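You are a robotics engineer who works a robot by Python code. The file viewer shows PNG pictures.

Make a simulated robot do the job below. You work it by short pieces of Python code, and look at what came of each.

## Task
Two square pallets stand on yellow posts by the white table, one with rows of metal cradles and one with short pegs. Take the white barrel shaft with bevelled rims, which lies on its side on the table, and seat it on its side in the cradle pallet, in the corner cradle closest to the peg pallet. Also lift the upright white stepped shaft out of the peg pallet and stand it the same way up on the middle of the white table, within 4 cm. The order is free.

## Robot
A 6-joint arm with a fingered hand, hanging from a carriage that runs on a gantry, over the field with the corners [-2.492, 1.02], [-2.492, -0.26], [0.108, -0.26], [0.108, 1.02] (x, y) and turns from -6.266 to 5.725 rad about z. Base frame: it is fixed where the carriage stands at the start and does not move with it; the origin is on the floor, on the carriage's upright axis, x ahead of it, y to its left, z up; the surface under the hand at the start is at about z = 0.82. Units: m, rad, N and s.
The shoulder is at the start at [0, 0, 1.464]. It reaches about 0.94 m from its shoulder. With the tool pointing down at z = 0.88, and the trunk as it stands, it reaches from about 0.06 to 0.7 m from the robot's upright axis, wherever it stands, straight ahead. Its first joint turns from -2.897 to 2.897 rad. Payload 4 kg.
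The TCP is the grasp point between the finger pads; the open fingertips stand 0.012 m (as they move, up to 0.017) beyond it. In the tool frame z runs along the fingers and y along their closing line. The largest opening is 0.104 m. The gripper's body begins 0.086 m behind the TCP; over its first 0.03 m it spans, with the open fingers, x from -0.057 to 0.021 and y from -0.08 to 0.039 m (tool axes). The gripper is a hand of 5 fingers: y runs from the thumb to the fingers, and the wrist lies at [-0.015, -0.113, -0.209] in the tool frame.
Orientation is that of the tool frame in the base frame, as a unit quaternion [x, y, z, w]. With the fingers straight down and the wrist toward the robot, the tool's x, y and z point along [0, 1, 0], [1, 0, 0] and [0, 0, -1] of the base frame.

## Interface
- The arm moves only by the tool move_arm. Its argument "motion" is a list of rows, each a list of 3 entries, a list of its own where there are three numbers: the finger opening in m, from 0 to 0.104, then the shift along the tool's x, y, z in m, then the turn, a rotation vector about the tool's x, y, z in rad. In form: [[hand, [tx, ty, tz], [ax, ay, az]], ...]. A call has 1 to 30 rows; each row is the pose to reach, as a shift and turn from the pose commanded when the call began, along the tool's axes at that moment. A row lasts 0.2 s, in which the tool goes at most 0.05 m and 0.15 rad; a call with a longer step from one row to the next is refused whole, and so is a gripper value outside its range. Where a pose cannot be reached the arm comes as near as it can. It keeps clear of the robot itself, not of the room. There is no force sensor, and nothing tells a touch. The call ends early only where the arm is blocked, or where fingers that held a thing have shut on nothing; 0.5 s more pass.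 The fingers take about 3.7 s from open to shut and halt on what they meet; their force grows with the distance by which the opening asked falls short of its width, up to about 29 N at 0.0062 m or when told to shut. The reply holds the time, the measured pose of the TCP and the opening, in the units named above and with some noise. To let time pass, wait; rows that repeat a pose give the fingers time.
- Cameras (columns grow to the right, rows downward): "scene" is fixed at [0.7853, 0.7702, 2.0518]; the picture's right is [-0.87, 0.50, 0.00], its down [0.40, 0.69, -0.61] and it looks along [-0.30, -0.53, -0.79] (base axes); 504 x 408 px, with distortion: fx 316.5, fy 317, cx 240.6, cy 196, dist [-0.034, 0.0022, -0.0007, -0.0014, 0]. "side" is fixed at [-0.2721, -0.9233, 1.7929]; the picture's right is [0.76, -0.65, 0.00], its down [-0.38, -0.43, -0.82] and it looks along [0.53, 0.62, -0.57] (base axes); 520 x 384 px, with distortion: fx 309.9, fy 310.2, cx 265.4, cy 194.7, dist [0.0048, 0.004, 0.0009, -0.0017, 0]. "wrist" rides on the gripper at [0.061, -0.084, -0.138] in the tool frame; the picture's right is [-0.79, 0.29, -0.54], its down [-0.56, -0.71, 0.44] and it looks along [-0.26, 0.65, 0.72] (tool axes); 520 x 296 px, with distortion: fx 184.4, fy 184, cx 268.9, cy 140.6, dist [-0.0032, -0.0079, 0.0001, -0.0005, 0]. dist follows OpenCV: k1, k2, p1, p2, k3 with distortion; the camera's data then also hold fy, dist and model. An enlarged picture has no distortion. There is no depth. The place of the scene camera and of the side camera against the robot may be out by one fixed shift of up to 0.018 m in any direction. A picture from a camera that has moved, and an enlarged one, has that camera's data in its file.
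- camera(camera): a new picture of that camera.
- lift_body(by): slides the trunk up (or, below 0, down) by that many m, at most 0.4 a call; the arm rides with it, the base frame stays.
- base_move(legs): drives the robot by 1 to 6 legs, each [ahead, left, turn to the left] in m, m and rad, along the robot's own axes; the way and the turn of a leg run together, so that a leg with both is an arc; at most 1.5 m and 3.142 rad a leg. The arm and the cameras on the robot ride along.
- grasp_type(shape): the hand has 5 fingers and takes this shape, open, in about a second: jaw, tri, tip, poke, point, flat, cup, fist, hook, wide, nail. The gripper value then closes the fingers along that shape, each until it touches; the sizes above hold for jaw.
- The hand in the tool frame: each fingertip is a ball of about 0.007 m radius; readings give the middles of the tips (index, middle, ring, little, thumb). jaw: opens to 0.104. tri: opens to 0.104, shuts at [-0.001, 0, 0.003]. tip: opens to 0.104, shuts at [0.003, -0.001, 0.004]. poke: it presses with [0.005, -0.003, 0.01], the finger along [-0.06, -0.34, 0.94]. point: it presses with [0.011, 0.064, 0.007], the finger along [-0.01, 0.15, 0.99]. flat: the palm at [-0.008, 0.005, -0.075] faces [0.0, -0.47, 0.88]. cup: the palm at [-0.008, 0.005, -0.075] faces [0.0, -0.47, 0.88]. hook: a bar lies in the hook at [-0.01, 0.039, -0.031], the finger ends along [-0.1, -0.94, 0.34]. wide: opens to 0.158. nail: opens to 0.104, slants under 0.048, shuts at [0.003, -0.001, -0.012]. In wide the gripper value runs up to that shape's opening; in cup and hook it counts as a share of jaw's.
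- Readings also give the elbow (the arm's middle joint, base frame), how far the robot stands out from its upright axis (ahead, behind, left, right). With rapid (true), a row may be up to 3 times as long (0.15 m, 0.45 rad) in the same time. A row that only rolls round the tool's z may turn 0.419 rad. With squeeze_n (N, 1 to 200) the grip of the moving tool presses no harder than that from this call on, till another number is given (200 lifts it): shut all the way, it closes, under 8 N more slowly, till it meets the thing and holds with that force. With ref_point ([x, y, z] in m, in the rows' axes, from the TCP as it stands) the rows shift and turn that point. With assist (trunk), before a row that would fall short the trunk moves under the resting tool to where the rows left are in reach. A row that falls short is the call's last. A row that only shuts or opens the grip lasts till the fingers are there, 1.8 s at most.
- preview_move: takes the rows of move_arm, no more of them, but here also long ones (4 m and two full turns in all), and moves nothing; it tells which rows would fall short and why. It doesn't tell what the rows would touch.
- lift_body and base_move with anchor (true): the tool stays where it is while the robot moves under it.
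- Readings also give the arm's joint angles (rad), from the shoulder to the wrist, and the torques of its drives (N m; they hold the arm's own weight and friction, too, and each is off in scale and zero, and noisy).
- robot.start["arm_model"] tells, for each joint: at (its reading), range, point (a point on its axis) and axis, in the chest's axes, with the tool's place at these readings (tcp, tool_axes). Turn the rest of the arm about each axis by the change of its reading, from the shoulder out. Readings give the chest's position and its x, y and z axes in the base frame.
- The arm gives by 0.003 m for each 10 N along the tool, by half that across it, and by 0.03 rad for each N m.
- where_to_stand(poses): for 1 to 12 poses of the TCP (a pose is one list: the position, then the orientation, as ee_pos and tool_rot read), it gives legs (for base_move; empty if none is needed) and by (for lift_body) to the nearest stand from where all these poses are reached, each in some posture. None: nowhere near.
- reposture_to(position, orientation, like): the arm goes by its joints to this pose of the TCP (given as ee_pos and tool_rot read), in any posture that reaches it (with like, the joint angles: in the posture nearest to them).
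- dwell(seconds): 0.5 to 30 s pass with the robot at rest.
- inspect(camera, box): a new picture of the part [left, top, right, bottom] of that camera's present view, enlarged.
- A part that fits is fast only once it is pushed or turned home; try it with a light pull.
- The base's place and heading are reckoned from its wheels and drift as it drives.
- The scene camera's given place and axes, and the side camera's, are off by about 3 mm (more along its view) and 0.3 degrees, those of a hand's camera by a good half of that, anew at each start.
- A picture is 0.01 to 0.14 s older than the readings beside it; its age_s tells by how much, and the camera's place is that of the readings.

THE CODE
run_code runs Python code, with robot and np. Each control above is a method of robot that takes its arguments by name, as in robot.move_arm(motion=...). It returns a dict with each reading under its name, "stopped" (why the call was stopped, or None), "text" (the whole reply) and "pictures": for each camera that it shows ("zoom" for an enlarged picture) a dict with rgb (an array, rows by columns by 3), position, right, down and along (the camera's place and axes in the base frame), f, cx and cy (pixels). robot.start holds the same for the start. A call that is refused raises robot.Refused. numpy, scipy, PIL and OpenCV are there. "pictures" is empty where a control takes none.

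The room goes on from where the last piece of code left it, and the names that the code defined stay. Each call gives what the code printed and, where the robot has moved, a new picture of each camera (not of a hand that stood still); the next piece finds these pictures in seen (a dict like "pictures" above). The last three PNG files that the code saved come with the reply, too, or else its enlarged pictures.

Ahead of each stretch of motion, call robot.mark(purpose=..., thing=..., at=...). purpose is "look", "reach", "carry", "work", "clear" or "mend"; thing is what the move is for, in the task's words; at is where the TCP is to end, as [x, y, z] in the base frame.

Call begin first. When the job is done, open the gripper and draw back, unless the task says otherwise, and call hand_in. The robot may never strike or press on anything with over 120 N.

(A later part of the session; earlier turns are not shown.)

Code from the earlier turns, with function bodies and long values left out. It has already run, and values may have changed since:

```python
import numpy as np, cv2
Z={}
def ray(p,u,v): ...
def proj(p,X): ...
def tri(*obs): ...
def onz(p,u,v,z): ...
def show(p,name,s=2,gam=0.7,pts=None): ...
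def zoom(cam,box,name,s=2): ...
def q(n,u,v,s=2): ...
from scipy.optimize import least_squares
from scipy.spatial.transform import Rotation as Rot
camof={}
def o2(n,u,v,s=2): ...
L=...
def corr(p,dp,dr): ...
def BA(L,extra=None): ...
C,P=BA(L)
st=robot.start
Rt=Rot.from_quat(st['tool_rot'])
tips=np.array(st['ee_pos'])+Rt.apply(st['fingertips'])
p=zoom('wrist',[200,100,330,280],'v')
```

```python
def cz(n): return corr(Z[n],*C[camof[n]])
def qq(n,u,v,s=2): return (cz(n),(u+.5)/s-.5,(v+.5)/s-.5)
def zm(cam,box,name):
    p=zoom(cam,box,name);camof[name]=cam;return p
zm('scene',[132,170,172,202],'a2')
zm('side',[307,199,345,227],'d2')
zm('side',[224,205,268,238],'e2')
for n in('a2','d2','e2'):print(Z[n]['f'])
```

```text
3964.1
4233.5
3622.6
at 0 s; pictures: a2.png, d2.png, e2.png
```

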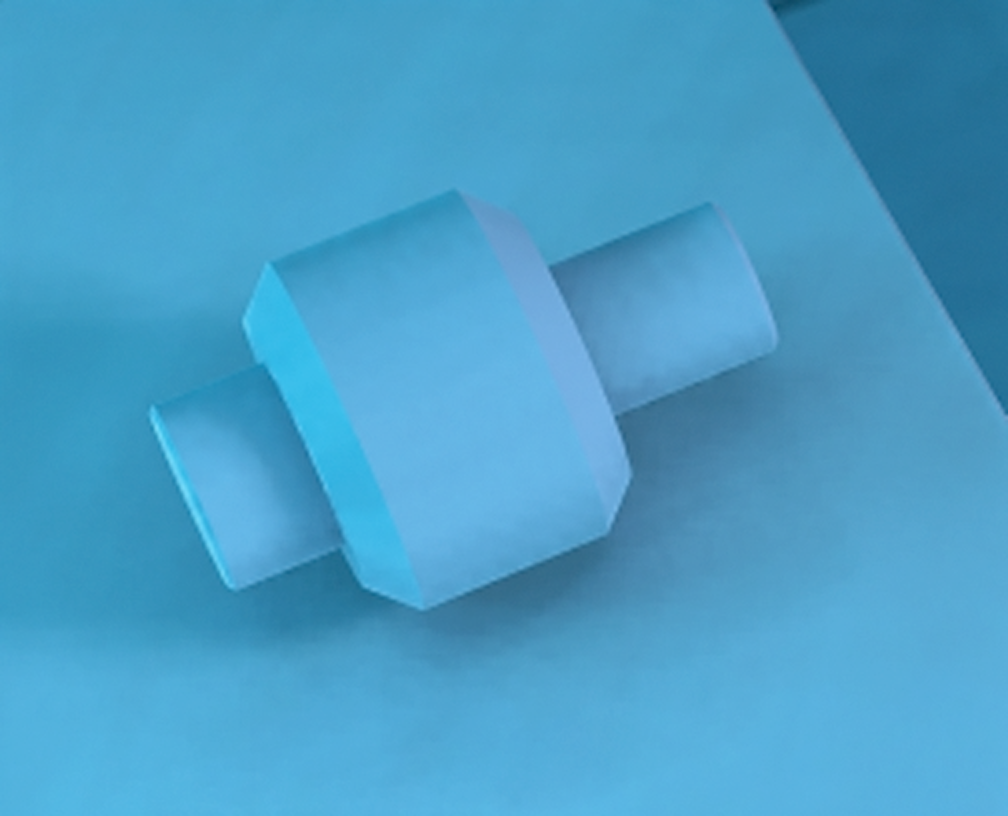

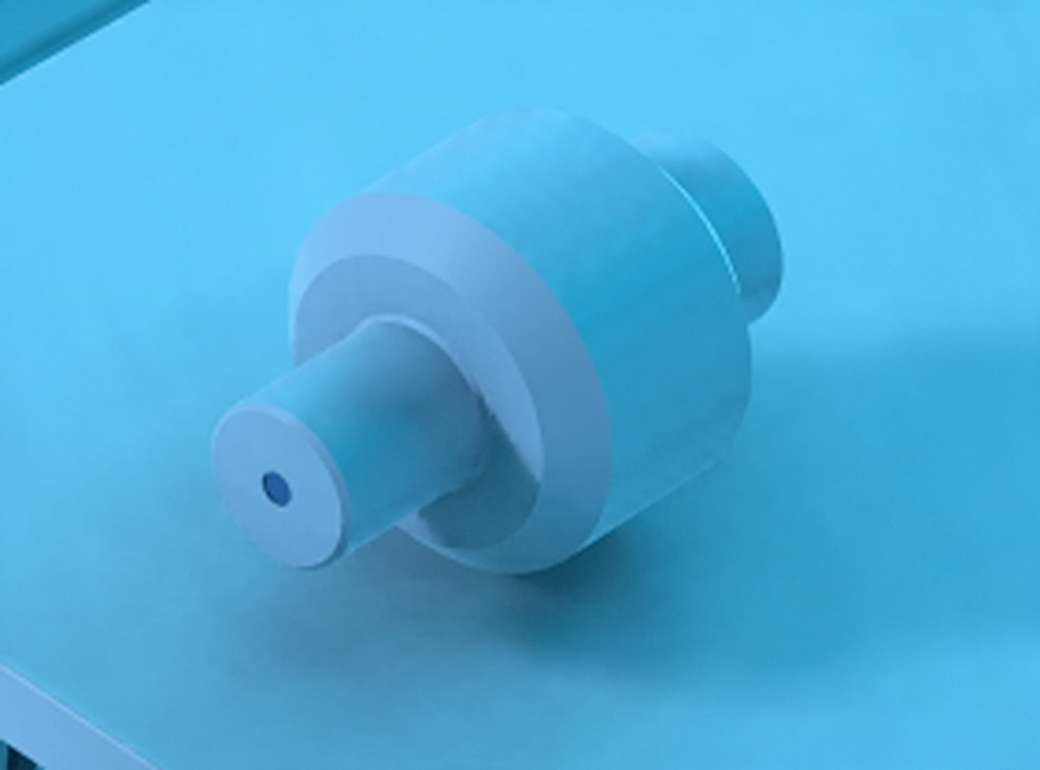

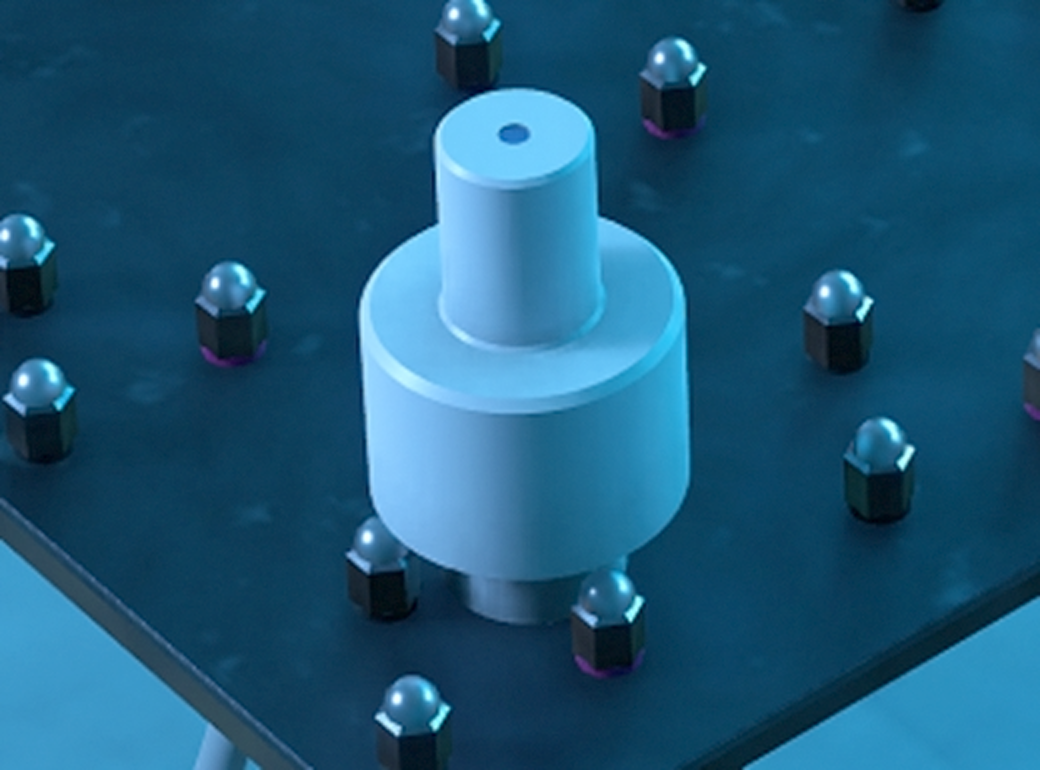

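```python
def circ(c,a,r,n=240):
    a=np.array(a,float);a/=np.linalg.norm(a)
    u=np.cross(a,[0,0,1.] if abs(a[2])<.9 else [1.,0,0]);u/=np.linalg.norm(u);v=np.cross(a,u)
    t=np.linspace(0,2*np.pi,n,endpoint=False)
    return np.array(c)+r*(np.outer(np.cos(t),u)+np.outer(np.sin(t),v))
def dcurve(p,pts3,uv):
    A=proj(p,pts3);B=np.roll(A,-1,0);out=[]
    for w in (np.array(uv,float)+.5)/2-.5:
        d=B-A;t=np.clip(((w-A)*d).sum(1)/(d*d).sum(1),0,1)
        out.append(np.linalg.norm(A+t[:,None]*d-w,axis=1).min())
    return np.array(out)
ZT=0.8553
# barrel shaft: params cx,cy,cz,yaw,R,h(cyl half),H(half with bevel),Rb,L1,r1,L2,r2
def bm(x):
    c=x[:3];a=np.array([np.cos(x[3]),np.sin(x[3]),0]);R,h,H,Rb,L1,r1,L2,r2=x[4:]
    return dict(cm=circ(c-h*a,a,R),cp=circ(c+h*a,a,R),bm=circ(c-H*a,a,Rb),bp=circ(c+H*a,a,Rb),e1=circ(c-L1*a,a,r1),e2=circ(c+L2*a,a,r2)),c,a
def ext(p,pts3,uvs):
    A=proj(p,pts3);w=(np.array(uvs,float)+.5)/2-.5;d=w[1]-w[0];d/=np.linalg.norm(d);s=A@d
    return np.array([s.min()-w[0]@d,s.max()-w[1]@d])
def res(x):
    m,c,a=bm(x);A=cz('a2');D=cz('d2');r=[]
    for k,uv in dict(cm=[(457,189),(608,533),(545,355)],cp=[(269,262),(422,610),(352,435)],bm=[(518,217),(632,476)],bp=[(243,320),(361,585)],e1=[(712,202),(774,349)],e2=[(154,405),(236,590)]).items():
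        r+= [dcurve(A,m[k],uv),ext(A,m[k],uv[:2])]
    for k,uv in dict(cm=[(400,192),(500,235),(580,335),(612,450),(590,540),(520,573)],bm=[(375,254),(460,295),(540,450),(470,549),(295,340)],cp=[(750,370),(700,220),(530,108)],e1=[(211,445),(260,404),(350,510),(310,569)],e2=[(783,265),(740,168),(760,318)]).items():
        r.append(dcurve(D,m[k],uv))
    r.append(proj(D,c-(x[8]+.001)*a)[0]-(np.array([277,488])+.5)/2+.5)
    return np.concatenate(r)
s=least_squares(res,[0.67,-0.25,0.888,0,0.033,0.018,0.026,0.026,0.056,0.014,0.047,0.018],x_scale=0.001)
print(s.x,s.cost,np.abs(s.fun).max());xb=s.x
m,cb,ab=bm(xb)
show(cz('a2'),'a2',pts=np.vstack([v[::4] for v in m.values()]));show(cz('d2'),'d2',pts=np.vstack([v[::4] for v in m.values()]))
def sm(x):
    z=[0,0,1]
    return dict(t=circ([x[0],x[1],x[2]],z,x[3]),bt=circ([x[0],x[1],x[4]],z,x[5]),bb=circ([x[0],x[1],x[6]],z,x[5]),f=circ([x[0],x[1],x[7]],z,x[8]))
def res2(x):
    m=sm(x);E=cz('e2');r=[(x[:2]-P['wtop'][:2])/0.0003]
    for k,uv in dict(t=[(435,145),(515,193),(596,140),(460,178),(570,178)],bt=[(360,320),(420,390),(525,414),(640,380),(686,305)],bb=[(371,495),(420,555),(525,581),(650,545),(690,475)],f=[(470,608),(525,625),(565,620)]).items():
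        r.append(dcurve(E,m[k],uv))
    return np.concatenate(r)
s=least_squares(res2,[0.3707,-0.0473,0.923,0.015,0.885,0.031,0.843,0.816,0.017],x_scale=0.001);xs=s.x
print(xs,s.cost)
show(cz('e2'),'e2',pts=np.vstack([v[::4] for v in sm(xs).values()]))
for nm,uv in dict(in1a=(357,490),in1b=(312,517),out1a=(313,437),out1b=(269,463),in2a=(466,613),in2b=(420,642),out2a=(511,668),out2b=(465,697),j1a=(553,385),j1b=(511,411),j2a=(645,486),j2b=(602,512)).items():
    print(nm,onz(*qq('g',*uv),0.863))
print(tri(qq('g',313,437),qq('h',650,410)),tri(qq('g',269,463),qq('h',701,390)),tri(qq('g',357,490),qq('h',626,379)))
```

```text
[ 0.6768 -0.2584  0.8905 -0.0036  0.035   0.0181  0.0263  0.0267  0.0605  0.0151  0.0471  0.0185] 11.380374257046682 2.324166836210054
[ 0.3709 -0.0475  0.923   0.0154  0.882   0.0317  0.8393  0.8153  0.0175] 3.14094651744642
in1a [0.1018 0.4941 0.863 ]
in1b [0.1189 0.4941 0.863 ]
out1a [0.1015 0.4749 0.863 ]
out1b [0.1182 0.4748 0.863 ]
in2a [0.101  0.5385 0.863 ]
in2b [0.1184 0.5386 0.863 ]
out2a [0.1015 0.5573 0.863 ]
out2b [0.1188 0.5573 0.863 ]
j1a [0.0289 0.4973 0.863 ]
j1b [0.0455 0.4975 0.863 ]
j2a [0.0287 0.5348 0.863 ]
j2b [0.0453 0.5347 0.863 ]
(array([0.1016, 0.4747, 0.8626]), [0.0002980212979765357, 0.0002980212979766593]) (array([0.1179, 0.4747, 0.8625]), [4.110738745915085e-05, 4.1107387459014164e-05]) (array([0.1024, 0.4941, 0.8635]), [0.0003018525738502891, 0.000301852573850461])
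at 0 s; pictures: a2.png, d2.png, e2.png
```

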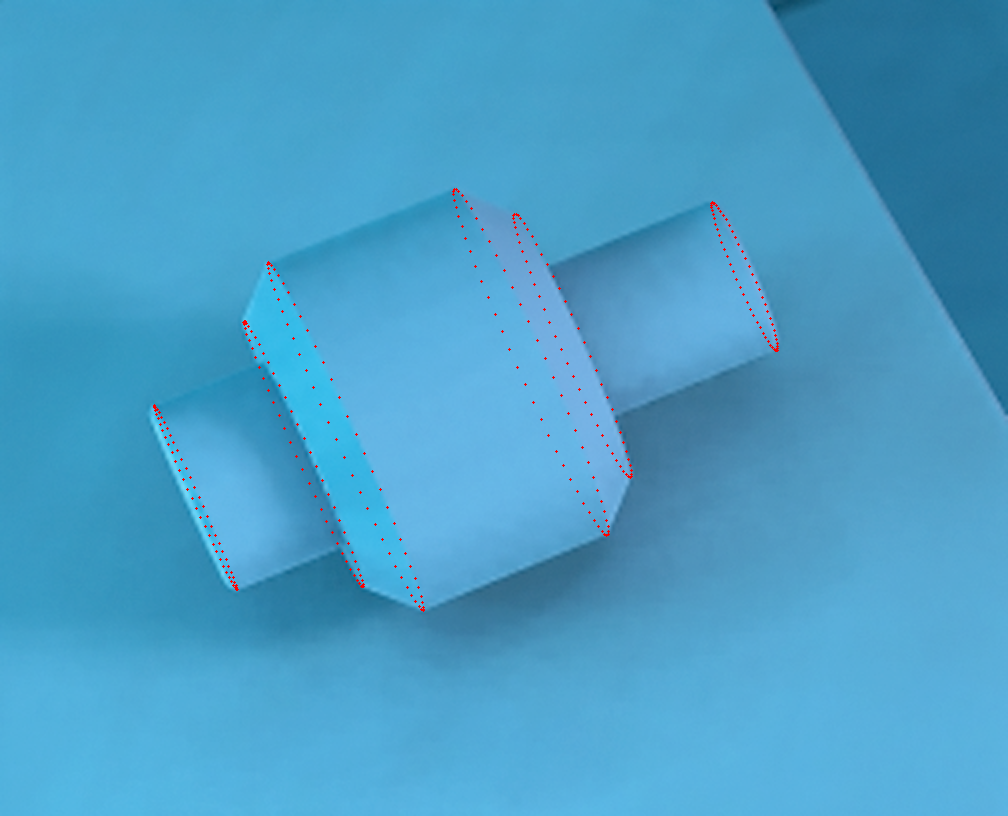

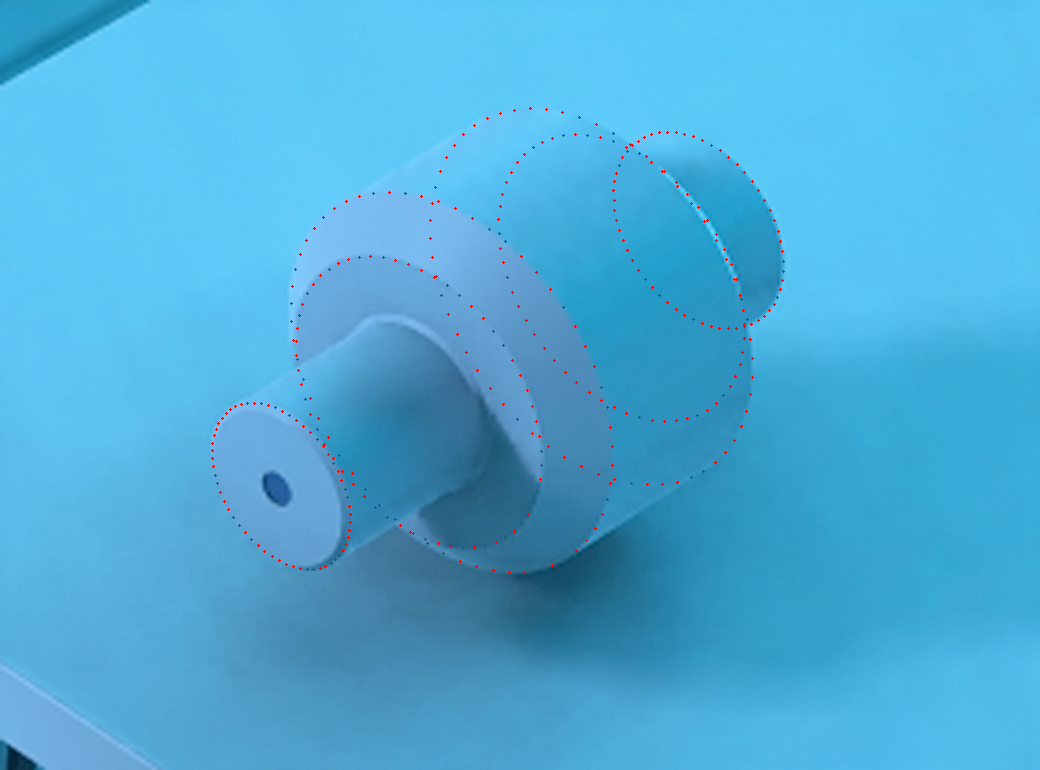

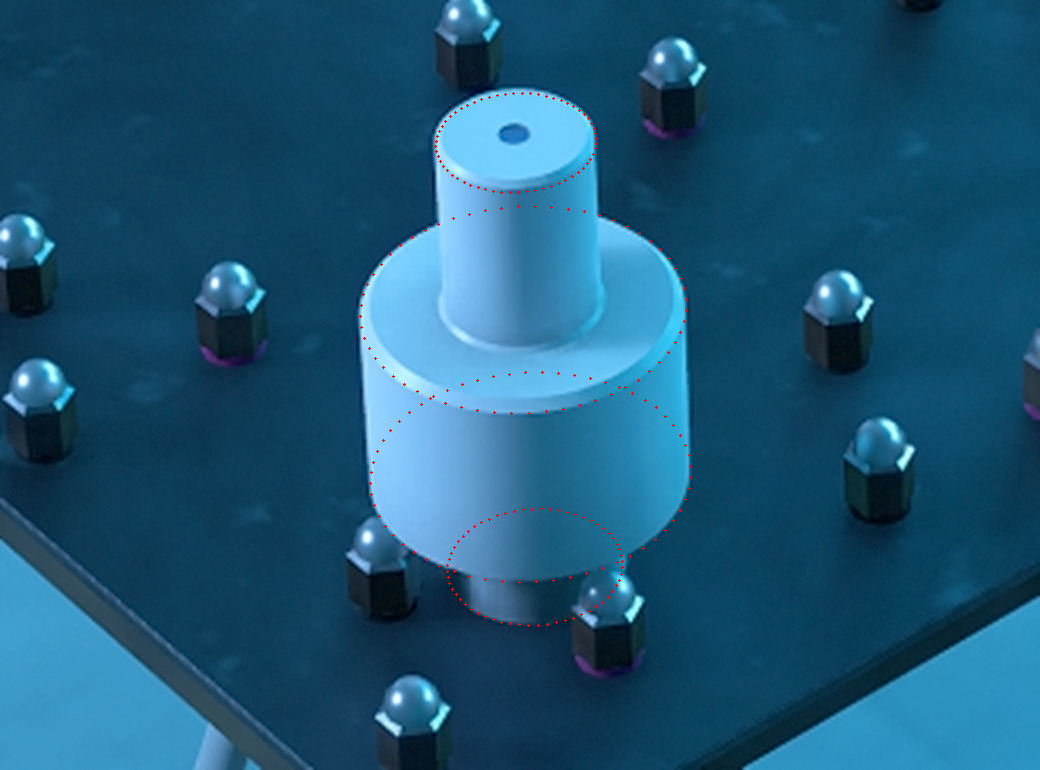

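```python
AM=robot.start['arm_model'];q0=np.array(AM['at']);RG=np.array(AM['range']);PT=np.array(AM['point']);AX=np.array(AM['axis'])
def fk(qv):
    R=np.eye(3);t=np.zeros(3);pts=[]
    for i in range(7):
        pts.append(R@PT[i]+t)
        if i==2: continue
        Ri=Rot.from_rotvec(AX[i]/np.linalg.norm(AX[i])*(qv[i]-q0[i])).as_matrix()
        t=t+R@(PT[i]-Ri@PT[i]);R=R@Ri
    return R@np.array(AM['tcp'])+t,Rot.from_matrix(R@np.array(AM['tool_axes']).T),np.array(pts)
IDX=[0,1,3,4,5,6]
def ik(p,R,chest,head=0,qi=None):
    H=Rot.from_rotvec([0,0,head]);pl=H.inv().apply(np.array(p)-chest);Rl=H.inv()*R
    qi=q0 if qi is None else qi
    def f(x):
        qv=np.zeros(7);qv[IDX]=x;a,b,_=fk(qv);return np.r_[a-pl,0.2*(b*Rl.inv()).as_rotvec()]
    s=least_squares(f,np.clip(qi[IDX],RG[IDX,0]+1e-4,RG[IDX,1]-1e-4),bounds=(RG[IDX,0],RG[IDX,1]))
    qv=np.zeros(7);qv[IDX]=s.x
    return qv,np.linalg.norm(s.fun),H.apply(fk(qv)[2])+chest
R0=Rot.from_matrix(np.array([[0,1,0],[1,0,0],[0,0,-1.]]).T)
def Ry(d): return Rot.from_rotvec([0,0,np.radians(d)])*R0
mid=np.mean([P[k] for k in('tA','tB','tC','tD')],0);print(mid)
def t(nm,p,y,ch,h=0):
    qi=q0.copy();qi[0]=-(np.arctan2(p[1]-ch[1],p[0]-ch[0])-h);qi[3]=1.5;qi[5]=-1.2
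    qv,e,pts=ik(p,Ry(y),np.array(ch),h,qi);print(nm,y,ch,qv,round(e,4),'elbow',pts[3])
for y in(0,-15,20):
    t('peg',[0.371,-0.047,0.905],y,[0,0,1.464])
for z in(1.464,1.35,1.3,1.25,1.2):
    t('mid',[mid[0],mid[1],0.945],-12,[0.1,-0.255,z]);t('midup',[mid[0],mid[1],1.02],-12,[0.1,-0.255,z])
for z in(1.464,1.35,1.25):
  for y in(90,-90):
    t('bar',[0.677,-0.258,0.89],y,[0.1,-0.255,z]);t('barup',[0.677,-0.258,1.0],y,[0.1,-0.255,z])
for z in(1.464,1.35,1.25):
  for yy in(-0.255,-0.1,0):
    t('crad',[0.0735,0.516,0.86],90,[0.1,yy,z])
print(robot.where_to_stand(poses=[list(map(float,[mid[0],mid[1],0.945,*Ry(-12).as_quat()]))])['text'])
```

```text
[ 0.8758 -0.4287  0.8553]
peg 0 [0, 0, 1.464] [ 0.3838 -0.2407  0.      2.0072 -0.5217 -1.1015  0.1617] 0.0 elbow [-0.0493  0.0199  1.09  ]
peg -15 [0, 0, 1.464] [ 0.0317 -0.2683  0.      2.0258  0.3106 -1.105  -0.0944] 0.0 elbow [-0.0634  0.002   1.0916]
peg 20 [0, 0, 1.464] [ 0.6202 -0.0754  0.      1.8893 -1.2989 -1.0296  0.3954] 0.0 elbow [ 0.0074 -0.0053  1.0863]
mid -12 [0.1, -0.255, 1.464] [ 0.2411  1.0193  0.      0.2146 -0.008  -0.4926 -0.0162] 0.0373 elbow [ 0.43   -0.3362  1.299 ]
midup -12 [0.1, -0.255, 1.464] [ 0.2451  1.1296  0.      0.2145 -0.0214 -0.6581 -0.0128] 0.0134 elbow [ 0.4453 -0.3414  1.3374]
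mid -12 [0.1, -0.255, 1.35] [ 0.2469  1.1887  0.      0.2144 -0.0288 -0.7444 -0.0095] 0.004 elbow [ 0.4518 -0.3437  1.2447]
midup -12 [0.1, -0.255, 1.35] [ 0.2497  1.1272  0.      0.5791 -0.0498 -1.0603  0.0112] 0.0 elbow [ 0.4446 -0.3429  1.2226]
mid -12 [0.1, -0.255, 1.3] [ 0.2489  1.1312  0.      0.494  -0.0427 -0.9793  0.0039] 0.0 elbow [ 0.4452 -0.3428  1.174 ]
midup -12 [0.1, -0.255, 1.3] [ 0.2518  1.1548  0.      0.6751 -0.0677 -1.1837  0.0288] 0.0 elbow [ 0.4477 -0.3445  1.1824]
mid -12 [0.1, -0.255, 1.25] [ 0.2507  1.1367  0.      0.636  -0.0579 -1.1266  0.0193] 0.0 elbow [ 0.4457 -0.3435  1.126 ]
midup -12 [0.1, -0.255, 1.25] [ 0.2549  1.2101  0.      0.7137 -0.0948 -1.2772  0.0544] 0.0 elbow [ 0.4532 -0.3471  1.1525]
mid -12 [0.1, -0.255, 1.2] [ 0.2532  1.1796  0.      0.7003 -0.0798 -1.2336  0.0403] 0.0 elbow [ 0.4503 -0.3457  1.0914]
midup -12 [0.1, -0.255, 1.2] [ 0.2596  1.2869  0.      0.7065 -0.1361 -1.3462  0.0926] 0.0 elbow [ 0.4589 -0.3504  1.1307]
bar 90 [0.1, -0.255, 1.464] [ 0.2946  0.9982  0.      0.0349 -0.9973 -0.8516 -1.0163] 0.0249 elbow [ 0.4218 -0.3527  1.2919]
barup 90 [0.1, -0.255, 1.464] [ 0.3194  1.1521  0.      0.0349 -1.3193 -0.9421 -0.687 ] 0.0052 elbow [ 0.4406 -0.3677  1.3455]
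bar -90 [0.1, -0.255, 1.464] [-0.3095  0.9794  0.      0.0349  1.0702 -0.8725  0.9748] 0.0105 elbow [ 0.4172 -0.1536  1.2856]
barup -90 [0.1, -0.255, 1.464] [-0.3303  1.1049  0.      0.1169  1.4661 -0.9614  0.5508] 0.0075 elbow [ 0.4337 -0.1406  1.3287]
bar 90 [0.1, -0.255, 1.35] [-0.0147  0.8882  0.      0.7698  1.4661 -2.0071 -3.002 ] 0.0451 elbow [ 0.4154 -0.2504  1.142 ]
barup 90 [0.1, -0.255, 1.35] [-0.0127  1.2439  0.      0.3118  1.4653 -2.0071 -3.002 ] 0.0475 elbow [ 0.468  -0.2504  1.2649]
bar -90 [0.1, -0.255, 1.35] [-0.3304  1.1183  0.      0.0991  1.4661 -0.9615  0.553 ] 0.0083 elbow [ 0.4353 -0.14    1.2194]
barup -90 [0.1, -0.255, 1.35] [ 0.0523  0.6782  0.      1.4199 -0.9733 -2.0071  2.3014] 0.0817 elbow [ 0.3647 -0.2689  1.0808]
bar 90 [0.1, -0.255, 1.25] [-0.0129  1.2109  0.      0.353   1.4661 -2.0071 -3.002 ] 0.0468 elbow [ 0.465  -0.2503  1.1528]
barup 90 [0.1, -0.255, 1.25] [-0.0125  1.5139  0.      0.0349  1.4661 -2.0071 -3.002 ] 0.0507 elbow [ 0.4774 -0.2503  1.2661]
bar -90 [0.1, -0.255, 1.25] [ 0.05    0.6871  0.      1.3767 -1.0024 -2.0071  2.3443] 0.0781 elbow [ 0.3671 -0.2684  0.9832]
barup -90 [0.1, -0.255, 1.25] [ 0.071   0.6748  0.      1.6925 -0.7839 -2.0071  2.0026] 0.116 elbow [ 0.3635 -0.2738  0.9799]
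crad 90 [0.1, -0.255, 1.464] [-1.5947  0.8986  0.      0.2145  0.0256 -0.3536  0.0138] 0.0557 elbow [0.0924 0.0624 1.2593]
crad 90 [0.1, -0.1, 1.464] [-1.5976  0.405   0.      1.0832  0.0241 -0.8424  0.0033] 0.0 elbow [0.0951 0.0826 1.1333]
crad 90 [0.1, 0, 1.464] [-1.6069  0.1065  0.      1.5027  0.038  -0.9634 -0.0024] 0.0 elbow [0.0972 0.0773 1.0942]
crad 90 [0.1, -0.255, 1.35] [-1.5909  1.061   0.      0.2145  0.0167 -0.6042  0.0076] 0.0088 elbow [0.0931 0.0914 1.1993]
crad 90 [0.1, -0.1, 1.35] [-1.6017  0.3983  0.      1.4451  0.0509 -1.1973 -0.0228] 0.0 elbow [0.0944 0.0803 1.0181]
crad 90 [0.1, 0, 1.35] [-1.6229  0.1368  0.      1.8181  0.1207 -1.3079 -0.0751] 0.0 elbow [0.0954 0.0884 0.9827]
crad 90 [0.1, -0.255, 1.25] [-1.5913  0.9697  0.      0.7188  0.0244 -1.0426 -0.0047] 0.0 elbow [0.0932 0.0762 1.0684]
crad 90 [0.1, -0.1, 1.25] [-1.6833  0.51    0.      1.607   0.612  -1.453  -0.5188] 0.0 elbow [0.0757 0.1149 0.9403]
crad 90 [0.1, 0, 1.25] [-1.5776  0.2449  0.      2.0075 -0.113  -1.6068  0.1183] 0.0 elbow [0.0991 0.1276 0.8944]
legs: None
by: None
at 0 s; pictures: scene, wrist, side
```

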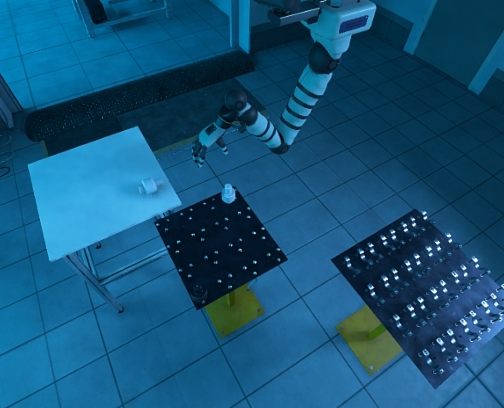

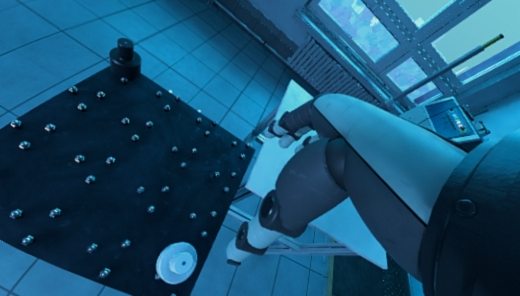

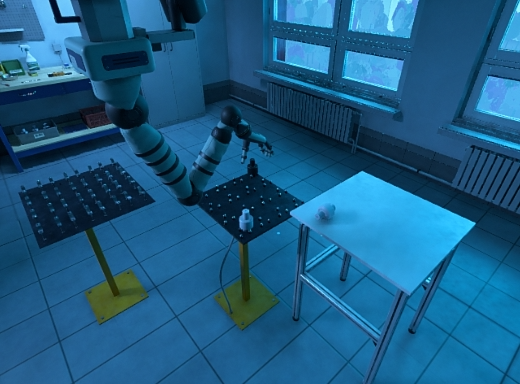

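```python
def Rb(th,ph,yaw=90): return Rot.from_rotvec([np.radians(ph),0,0])*Rot.from_rotvec([0,-np.radians(th),0])*Ry(yaw)
print(Rb(25,0).as_matrix())
from scipy.spatial.transform import Slerp
def track(p0,Ra,p1,Rb_,ch0,qi,ch1=None,n=12):
    ch1=ch0 if ch1 is None else ch1
    sl=Slerp([0,1],Rot.concatenate([Ra,Rb_]));em=0;Q=[];E=[]
    for s in np.linspace(0,1,n):
        qi,e,pts=ik(np.array(p0)*(1-s)+np.array(p1)*s,sl(s),np.array(ch0)*(1-s)+np.array(ch1)*s,0,qi);em=max(em,e);Q.append(qi);E.append(pts[3])
    return qi,round(e,4),round(em,4),np.array(Q),np.array(E)
for z in(1.31,1.28):
    for zz in(0.905,0.96,1.0):
        t('peg%.2f'%zz,[0.371,-0.047,zz],-7,[0,0,z])
ch=[0.1,-0.255,1.29]
qm=ik([mid[0],mid[1],1.02],Ry(-12),np.array(ch),0,np.array([0.25,1.15,0,.67,0,-1.2,0]))[0]
for yaw in(90,-90):
  for th in(10,20,30,40):
    for ph in(0,-15*np.sign(yaw)):
        a=track([mid[0],mid[1],1.02],Ry(-12),[0.677,-0.258,0.98],Rb(th,ph,yaw),ch,qm)
        b=track([0.677,-0.258,0.98],Rb(th,ph,yaw),[0.677,-0.258,0.89],Rb(th,ph,yaw),ch,a[0],n=4)
        print(yaw,th,ph,a[:3],b[:2],b[4][-1])
```

```text
[[-0.9063  0.      0.4226]
 [ 0.      1.      0.    ]
 [-0.4226  0.     -0.9063]]
peg0.91 -7 [0, 0, 1.31] [ 0.1385 -0.1236  0.      2.4032  0.1556 -1.6345 -0.1685] 0.0 elbow [-0.009   0.0012  0.9323]
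peg0.96 -7 [0, 0, 1.31] [ 0.16   -0.006   0.      2.4987  0.0834 -1.848  -0.1106] 0.0 elbow [ 0.0348 -0.0056  0.9339]
peg1.00 -7 [0, 0, 1.31] [ 0.1662  0.102   0.      2.5524  0.0625 -2.0071 -0.0918] 0.0006 elbow [ 0.0746 -0.0125  0.9399]
peg0.91 -7 [0, 0, 1.28] [ 0.1533 -0.0647  0.      2.4583  0.106  -1.7489 -0.1293] 0.0 elbow [ 0.013  -0.002   0.9024]
peg0.96 -7 [0, 0, 1.28] [ 0.1651  0.0753  0.      2.5399  0.0664 -1.9705 -0.0956] 0.0 elbow [ 0.0648 -0.0108  0.908 ]
peg1.00 -7 [0, 0, 1.28] [ 0.1655  0.1375  0.      2.5656  0.066  -2.0071 -0.0929] 0.0193 elbow [ 0.0875 -0.0146  0.9128]
90 10 0 (array([ 0.294 ,  1.3708,  0.    ,  0.0349, -1.4661, -0.9687, -0.4765]), np.float64(0.055), np.float64(0.055)) (array([ 0.343 ,  1.2367,  0.    ,  0.0349, -1.4661, -0.9046, -0.6299]), np.float64(0.0245)) [ 0.446  -0.3786  1.2022]
90 10 -15 (array([ 0.215 ,  1.4149,  0.    ,  0.0349, -1.4661, -1.1993, -0.4097]), np.float64(0.0492), np.float64(0.0492)) (array([ 0.2364,  1.1974,  0.    ,  0.2273, -1.4661, -1.1646, -0.4561]), np.float64(0.0368)) [ 0.4536 -0.3402  1.1878]
90 20 0 (array([ 0.3368,  0.573 ,  0.    ,  1.5634, -1.4661, -0.7853, -0.1578]), np.float64(0.1057), np.float64(0.1057)) (array([ 0.3291,  0.6544,  0.    ,  1.189 , -1.4661, -0.8434, -0.3505]), np.float64(0.0663)) [ 0.3447 -0.3386  1.0146]
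90 20 -15 (array([ 0.2392,  1.414 ,  0.    ,  0.0349, -1.4661, -1.1395, -0.5355]), np.float64(0.0697), np.float64(0.0697)) (array([ 0.2486,  1.1294,  0.    ,  0.3575, -1.4661, -1.1206, -0.5375]), np.float64(0.0588)) [ 0.445  -0.3426  1.1634]
90 30 0 (array([ 0.3618,  0.51  ,  0.    ,  1.6817, -1.4661, -0.7472, -0.2347]), np.float64(0.0825), np.float64(0.0825)) (array([ 0.3631,  0.5176,  0.    ,  1.4399, -1.4661, -0.7826, -0.4051]), np.float64(0.0473)) [ 0.3044 -0.3327  0.9819]
90 30 -15 (array([ 0.2482,  0.5189,  0.    ,  1.7375, -1.4661, -1.0735, -0.3238]), np.float64(0.086), np.float64(0.086)) (array([ 0.2602,  0.5223,  0.    ,  1.5183, -1.4661, -1.0735, -0.4322]), np.float64(0.045)) [ 0.3127 -0.3116  0.9829]
90 40 0 (array([ 0.3891,  0.4663,  0.    ,  1.7571, -1.4661, -0.6996, -0.3223]), np.float64(0.0588), np.float64(0.0588)) (array([ 0.3981,  0.4553,  0.    ,  1.5374, -1.4661, -0.7148, -0.5011]), np.float64(0.0265)) [ 0.2834 -0.3322  0.9689]
90 40 -15 (array([ 0.2864,  0.4678,  0.    ,  1.8235, -1.4661, -0.9925, -0.419 ]), np.float64(0.0639), np.float64(0.0639)) (array([ 0.3016,  0.4554,  0.    ,  1.6262, -1.4661, -0.9871, -0.54  ]), np.float64(0.0258)) [ 0.2901 -0.3141  0.9689]
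-90 10 0 (array([-0.3076,  0.5176,  0.    ,  1.5991,  1.4661, -0.8157,  0.0667]), np.float64(0.1278), np.float64(0.1278)) (array([-0.3359,  1.2155,  0.    ,  0.0349,  1.4661, -0.9235,  0.6281]), np.float64(0.044)) [ 0.4451 -0.1346  1.1944]
-90 10 15 (array([-0.1984,  1.4004,  0.    ,  0.0349,  1.4661, -1.2284,  0.3847]), np.float64(0.0733), np.float64(0.0733)) (array([-0.2458,  1.2514,  0.    ,  0.08  ,  1.4661, -1.1605,  0.5014]), np.float64(0.0545)) [ 0.4576 -0.1653  1.2076]
-90 20 0 (array([-0.3309,  0.4627,  0.    ,  1.6996,  1.4661, -0.7893,  0.1512]), np.float64(0.1037), np.float64(0.1037)) (array([-0.3333,  0.4828,  0.    ,  1.4456,  1.4661, -0.8335,  0.315 ]), np.float64(0.0685)) [ 0.2963 -0.187   0.9745]
-90 20 15 (array([-0.219 ,  0.476 ,  0.    ,  1.7447,  1.4661, -1.1303,  0.2359]), np.float64(0.1056), np.float64(0.1056)) (array([-0.231 ,  0.4931,  0.    ,  1.5106,  1.4661, -1.1355,  0.3342]), np.float64(0.0651)) [ 0.3054 -0.2067  0.9766]
-90 30 0 (array([-0.3572,  0.4234,  0.    ,  1.7665,  1.4661, -0.7523,  0.2422]), np.float64(0.0791), np.float64(0.0791)) (array([-0.3666,  0.4227,  0.    ,  1.5415,  1.4661, -0.7786,  0.409 ]), np.float64(0.0462)) [ 0.2759 -0.1875  0.9626]
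-90 30 15 (array([-0.2559,  0.4292,  0.    ,  1.8236,  1.4661, -1.0605,  0.3338]), np.float64(0.0824), np.float64(0.0824)) (array([-0.2711,  0.427 ,  0.    ,  1.6195,  1.4661, -1.0616,  0.4415]), np.float64(0.0442)) [ 0.2829 -0.2042  0.9634]
-90 40 0 (array([-0.3875,  0.3923,  0.    ,  1.8113,  1.4661, -0.7025,  0.3408]), np.float64(0.0545), np.float64(0.0545)) (array([-0.4045,  0.3807,  0.    ,  1.5931,  1.4661, -0.7104,  0.5212]), np.float64(0.0239)) [ 0.2605 -0.1863  0.9549]
-90 40 15 (array([-0.2969,  0.394 ,  0.    ,  1.8759,  1.4661, -0.9811,  0.4381]), np.float64(0.0593), np.float64(0.0593)) (array([-0.3163,  0.3814,  0.    ,  1.6825,  1.4661, -0.976 ,  0.5613]), np.float64(0.0231)) [ 0.2661 -0.2006  0.9551]
at 0 s; pictures: none, as the robot has not moved
```

```python
import time
def margin(qv): return min((qv-RG[:,0])[IDX].min(),(RG[:,1]-qv)[IDX].min())
t0=time.time()
for z in(1.30,1.40,1.464,1.54):
  for th in(20,30,40,50,60):
    for ph in(0,-20):
        qi=np.array([0.35,0.5,0,1.0,-1.0,-0.8,-0.8]);ch=np.array([0.1,-0.255,z])
        a=ik([0.677,-0.258,0.89],Rb(th,ph),ch,0,qi);b=ik([0.677,-0.258,0.96],Rb(th,ph),ch,0,a[0])
        if a[1]<1e-3: print(z,th,ph,a[0],round(margin(a[0]),2),'up',round(b[1],4),round(margin(b[0]),2),a[2][3])
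print('---')
for cy in(0,0.15,0.3):
 for z in(1.30,1.464):
  for th in(0,15):
    for ph in(0,):
        qi=np.array([0.4,0.5,0,1.0,0.8,-0.8,0.3]);ch=np.array([0.1,cy,z])
        a=ik([0.677,-0.258,0.89],Rb(th,ph,-90),ch,0,qi);b=ik([0.677,-0.258,0.96],Rb(th,ph,-90),ch,0,a[0])
        if a[1]<1e-3: print(cy,z,th,ph,a[0],round(margin(a[0]),2),'up',round(b[1],4),round(margin(b[0]),2),a[2][3])
print(time.time()-t0)
```

```text
1.3 60 0 [ 0.4637  0.3144  0.      1.5996 -1.3452 -0.5161 -0.8705] 0.12 up 0.0036 0.0 [ 0.2359 -0.323   0.9541]
1.3 60 -20 [ 0.3553  0.2992  0.      1.7404 -1.2939 -0.8388 -0.9956] 0.17 up 0.011 0.0 [ 0.2375 -0.306   0.9519]
1.4 20 0 [ 0.3671  0.7122  0.      0.816  -1.4639 -0.8452 -0.608 ] 0.0 up 0.0377 0.0 [ 0.3558 -0.3534  1.14  ]
1.4 20 -20 [ 0.2261  0.6321  0.      1.0797 -1.3882 -1.1935 -0.552 ] 0.08 up 0.0359 0.0 [ 0.346  -0.3116  1.1189]
1.4 30 0 [ 0.3911  0.5683  0.      1.0519 -1.4232 -0.7721 -0.697 ] 0.04 up 0.0294 0.0 [ 0.3163 -0.3442  1.1034]
1.4 30 -20 [ 0.2472  0.495   0.      1.2852 -1.2859 -1.1216 -0.7429] 0.18 up 0.0224 0.0 [ 0.3052 -0.3068  1.087 ]
1.4 40 0 [ 0.4142  0.4464  0.      1.2006 -1.337  -0.6781 -0.8548] 0.13 up 0.0106 0.0 [ 0.2796 -0.334   1.0771]
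1.4 40 -20 [ 0.2695  0.3719  0.      1.4221 -1.146  -1.0156 -0.9832] 0.32 up 0.0056 0.0 [ 0.2654 -0.3007  1.0634]
1.4 50 0 [ 0.4349  0.346   0.      1.2774 -1.2424 -0.5567 -1.0452] 0.22 up 0.0 0.06 [ 0.2476 -0.3236  1.0591]
1.4 50 -20 [ 0.2954  0.2715  0.      1.4919 -1.0297 -0.8722 -1.2178] 0.44 up 0.0 0.13 [ 0.2311 -0.2949  1.0479]
1.4 60 0 [ 0.4531  0.2716  0.      1.2886 -1.1651 -0.4065 -1.247 ] 0.3 up 0.0 0.18 [ 0.2232 -0.315   1.0479]
1.4 60 -20 [ 0.3279  0.1987  0.      1.5016 -0.9634 -0.6982 -1.4283] 0.5 up 0.0 0.29 [ 0.2051 -0.2908  1.0389]
1.464 20 0 [ 0.358   0.7147  0.      0.5714 -1.2034 -0.7861 -0.9517] 0.26 up 0.0035 0.0 [ 0.3573 -0.3513  1.2047]
1.464 20 -20 [ 0.2045  0.5539  0.      0.9884 -0.9986 -1.1309 -0.9518] 0.47 up 0.0 0.04 [ 0.3249 -0.3017  1.164 ]
1.464 30 0 [ 0.3825  0.559   0.      0.8293 -1.2076 -0.7123 -1.0017] 0.26 up 0.0 0.02 [ 0.3145 -0.3413  1.1652]
1.464 30 -20 [ 0.2224  0.4285  0.      1.1625 -0.9387 -1.0391 -1.1072] 0.53 up 0.0 0.14 [ 0.2857 -0.297   1.1377]
1.464 40 0 [ 0.4047  0.4436  0.      0.969  -1.1608 -0.6029 -1.1323] 0.31 up 0.0 0.11 [ 0.2795 -0.3319  1.1406]
1.464 40 -20 [ 0.2442  0.3255  0.      1.2659 -0.8708 -0.9091 -1.2865] 0.6 up 0.0 0.29 [ 0.2512 -0.2927  1.1198]
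1.464 50 0 [ 0.4256  0.3594  0.      1.0232 -1.1083 -0.4628 -1.2995] 0.36 up 0.0 0.21 [ 0.2524 -0.3241  1.1253]
1.464 50 -20 [ 0.2733  0.2472  0.      1.3059 -0.8287 -0.7471 -1.4638] 0.64 up 0.0 0.41 [ 0.2236 -0.2897  1.1087]
1.464 60 0 [ 0.4456  0.3093  0.      0.9986 -1.0742 -0.295  -1.4882] 0.39 up 0.0 0.29 [ 0.2355 -0.3197  1.1173]
1.464 60 -20 [ 0.3108  0.1966  0.      1.287  -0.8223 -0.562  -1.6374] 0.64 up 0.0 0.49 [ 0.205  -0.2887  1.1027]
1.54 20 -20 [ 0.1675  0.5689  0.      0.7087 -0.6385 -0.9427 -1.3247] 0.67 up 0.0 0.5 [ 0.3309 -0.2941  1.2435]
1.54 30 -20 [ 0.1896  0.4418  0.      0.8876 -0.6491 -0.851  -1.4218] 0.82 up 0.0 0.56 [ 0.2912 -0.2917  1.2162]
1.54 40 0 [ 0.3875  0.5771  0.      0.4378 -0.9535 -0.3993 -1.5237] 0.4 up 0.0 0.32 [ 0.319  -0.3444  1.2454]
1.54 40 -20 [ 0.2167  0.3511  0.      0.9735 -0.6507 -0.7123 -1.5502] 0.82 up 0.0 0.62 [ 0.2607 -0.2904  1.1999]
1.54 50 0 [ 0.4122  0.5222  0.      0.4401 -0.9619 -0.2409 -1.6811] 0.41 up 0.0 0.37 [ 0.3016 -0.3432  1.2329]
1.54 50 -20 [ 0.2516  0.2922  0.      0.9849 -0.6669 -0.5413 -1.6952] 0.8 up 0.0 0.65 [ 0.2397 -0.2909  1.1908]
1.54 60 -20 [ 0.2948  0.2698  0.      0.9198 -0.7078 -0.3463 -1.8607] 0.76 up 0.0 0.65 [ 0.2305 -0.2946  1.1877]
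---
0 1.464 15 0 [ 0.1585  0.5959  0.      0.8076  0.9247 -0.7907  0.6295] 0.54 up 0.0 0.29 [ 0.339  -0.0382  1.1739]
0.15 1.3 0 0 [ 0.3739  1.108   0.      0.3592  1.0773 -0.8813  0.152 ] 0.32 up 0.0 0.17 [0.4287 0.021  1.1658]
0.15 1.3 15 0 [ 0.4087  0.8077  0.      0.9672  1.0596 -1.0015  0.1375] 0.41 up 0.0 0.15 [0.3731 0.0317 1.0673]
1.6142301559448242
at 0 s; pictures: none, as the robot has not moved
```

```python
from scipy.interpolate import BSpline
S=robot.start
def keep(r,show_=True):
    global S
    S=r
    if show_: print({k:r[k] for k in('stopped','t','ee_pos','tool_rot','gripper_width','fingertips','joint angles','joint torques','elbow','robot x, y, heading','chest position') if k in r})
    return r
def pose(): return np.array(S['ee_pos']),Rot.from_quat(S['tool_rot'])
def rows_for(ctrl,R1,g0,g1,vmax=0.04,wmax=0.11,nmin=3,rot_end=0.8,start=None,rot_start=0.0):
    p0,Ra=start or pose();R1=Ra if R1 is None else R1
    cp=np.vstack([p0]+[np.array(c,float) for c in ctrl]);k=min(2,len(cp)-1)
    kn=np.r_[[0]*k,np.linspace(0,1,len(cp)-k+1),[1]*k]
    W=BSpline(kn,cp,k)(np.linspace(0,1,400));d=np.r_[0,np.cumsum(np.linalg.norm(np.diff(W,axis=0),axis=1))]
    rv=(Ra.inv()*R1).as_rotvec()
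    for n in range(nmin,31):
        u=np.arange(0,n+1)/n;s=(1-np.cos(np.pi*u))/2
        pp=np.stack([np.interp(s*d[-1],d,W[:,i]) for i in range(3)],1);f=np.clip((s-rot_start)/(rot_end-rot_start),0,1)
        if np.linalg.norm(np.diff(pp,axis=0),axis=1).max()<=vmax and np.diff(f).max()*np.linalg.norm(rv)<=wmax: break
    return [[float(g0+(g1-g0)*f[i]),Ra.inv().apply(pp[i]-p0).tolist(),(rv*f[i]).tolist()] for i in range(1,n+1)]
r=robot.preview_move(motion=rows_for([[0.773,-0.174,1.19],[0.773,-0.174,1.105]],Ry(-12),.1,.1))
print(r['text'])
robot.mark(purpose='reach',thing='upright white stepped shaft',at=[0.371,-0.047,0.910])
keep(robot.grasp_type(shape='tri'))
keep(robot.lift_body(by=-0.165));
```

```text
would fall short: row 10, 11, 12, 13, 14 (row 10: the arm can't take that pose from this posture; short by 0.017 m and 0.017 rad; another posture of the arm reaches the last pose; with assist the robot looks for a place from which the rows are in reach)
fingertips at the last pose, as now bent (base frame): [[0.833, -0.176, 1.102], [0.829, -0.196, 1.101], [0.825, -0.217, 1.105], [0.816, -0.239, 1.123], [0.716, -0.162, 1.103]]
{'stopped': None, 't': 0.9, 'ee_pos': [0.4419, -0.0293, 1.1648], 'tool_rot': [0.707, 0.707, 0.001, 0.0], 'gripper_width': 0.1039, 'fingertips': [[0.0111, 0.0576, 0.0041], [-0.0098, 0.0596, 0.0044], [-0.0256, -0.0085, -0.0501], [-0.0423, -0.0112, -0.0545], [-0.0004, -0.0596, 0.0016]], 'joint angles': [0.099, 0.278, 0.0, 2.344, 0.147, -1.983, -0.213], 'joint torques': [0.07, 9.57, 0.83, 3.33, -0.13, 0.73, -0.02], 'elbow': [0.1384, -0.0127, 1.1123], 'robot x, y, heading': [0.0001, -0.0011, 0.001], 'chest position': [0.0001, 0.0011, 1.4639]}
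{'stopped': None, 't': 3.5, 'ee_pos': [0.4418, -0.03, 1.0], 'tool_rot': [0.707, 0.707, 0.001, 0.0], 'gripper_width': 0.1039, 'fingertips': [[0.0111, 0.0576, 0.0041], [-0.0098, 0.0596, 0.0044], [-0.0262, -0.0074, -0.0555], [-0.0415, -0.0095, -0.0624], [-0.0004, -0.0604, 0.0027]], 'joint angles': [0.099, 0.279, 0.0, 2.346, 0.147, -1.986, -0.213], 'joint torques': [0.36, 8.77, 0.31, 3.31, -0.04, 0.76, -0.05], 'elbow': [0.1379, -0.0136, 0.9451], 'robot x, y, heading': [0.0001, -0.0011, 0.001], 'chest position': [-0.0012, 0.0006, 1.2987]}
at 3 s; pictures: scene, wrist, side
```

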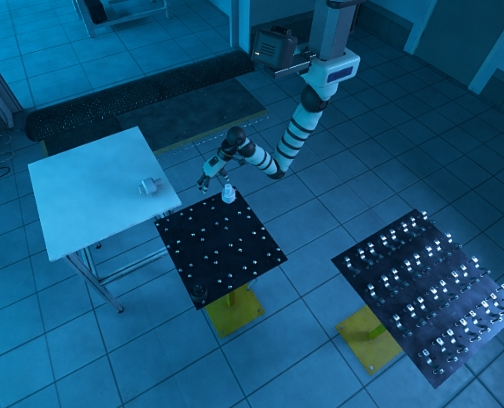

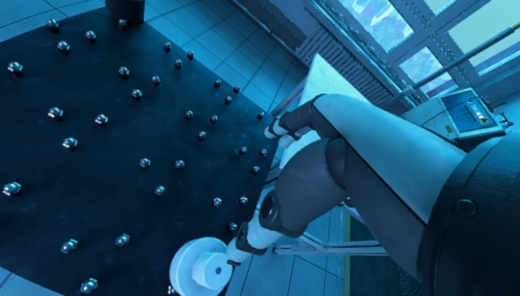

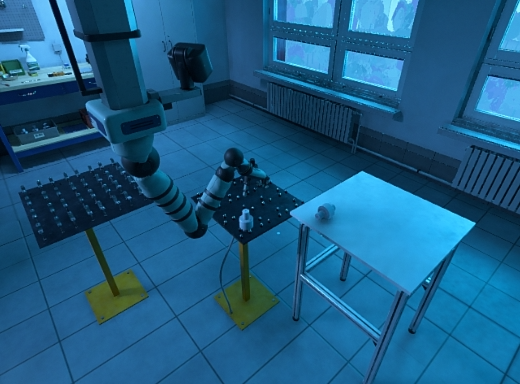

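```python
def Rp(yaw,pitch): return Rot.from_rotvec([0,0,np.radians(yaw)])*Rot.from_rotvec([0,-np.radians(pitch),0])*R0
for pit in(0,5,10,15,20):
    rw=rows_for([[0.773,-0.174,1.0],[0.773,-0.174,0.948]],Rp(-12,pit),.1,.1)
    r=robot.preview_move(motion=rw)
    print(pit,len(rw),r['text'].split('\n')[0],ik([0.773,-0.174,0.948],Rp(-12,pit),np.array([0,0,1.2987]),0,np.array([0.25,1.1,0,.7,0,-1.1,0]))[0])
zm('wrist',[160,228,270,294],'w1')
zm('wrist',[200,90,320,190],'w2')
print(Z['w1']['position'],proj(cz('w1'),P['wtop'])*2+.5)
```

```text
0 15 would fall short: row 9, 10, 11, 12, 13 (row 9: the arm can't take that pose from this posture; short by 0.003 m and 0.0 rad; another posture of the arm reaches the last pose; with assist the robot looks for a place from which the rows are in reach) [ 0.2509  1.1071  0.      0.5576 -0.0477 -1.0188  0.0074]
5 15 would fall short: row 9, 10, 11, 12, 13, 14, 15 (row 9: the arm can't take that pose from this posture; short by 0.021 m and 0.017 rad; another posture of the arm reaches the last pose; with assist the robot looks for a place from which the rows are in reach) [ 0.2529  0.9955  0.      0.7544 -0.0554 -1.0165  0.0147]
10 15 would fall short: row 9, 10, 11, 12, 13, 14 (row 9: the arm can't take that pose from this posture; short by 0.04 m and 0.035 rad; another posture of the arm reaches the last pose; with assist the robot looks for a place from which the rows are in reach) [ 0.2544  0.9127  0.      0.8834 -0.0588 -0.9754  0.018 ]
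15 15 would fall short: row 8, 9, 10, 11, 12, 13, 14, 15 (row 8: the arm can't take that pose from this posture; short by 0.018 m and 0.017 rad; another posture of the arm reaches the last pose; with assist the robot looks for a place from which the rows are in reach) [ 0.2557  0.8432  0.      0.9779 -0.0597 -0.9131  0.0188]
20 15 would fall short: row 8, 9, 10, 11, 12, 13, 14, 15 (row 8: the arm can't take that pose from this posture; short by 0.036 m and 0.052 rad; another posture of the arm reaches the last pose; with assist the robot looks for a place from which the rows are in reach) [ 0.2567  0.7828  0.      1.0481 -0.0592 -0.8356  0.0182]
[0.3596 0.032  1.1376] [[556.3232 382.2607]]
at 3 s; pictures: scene, wrist, side, w1.png, w2.png
```

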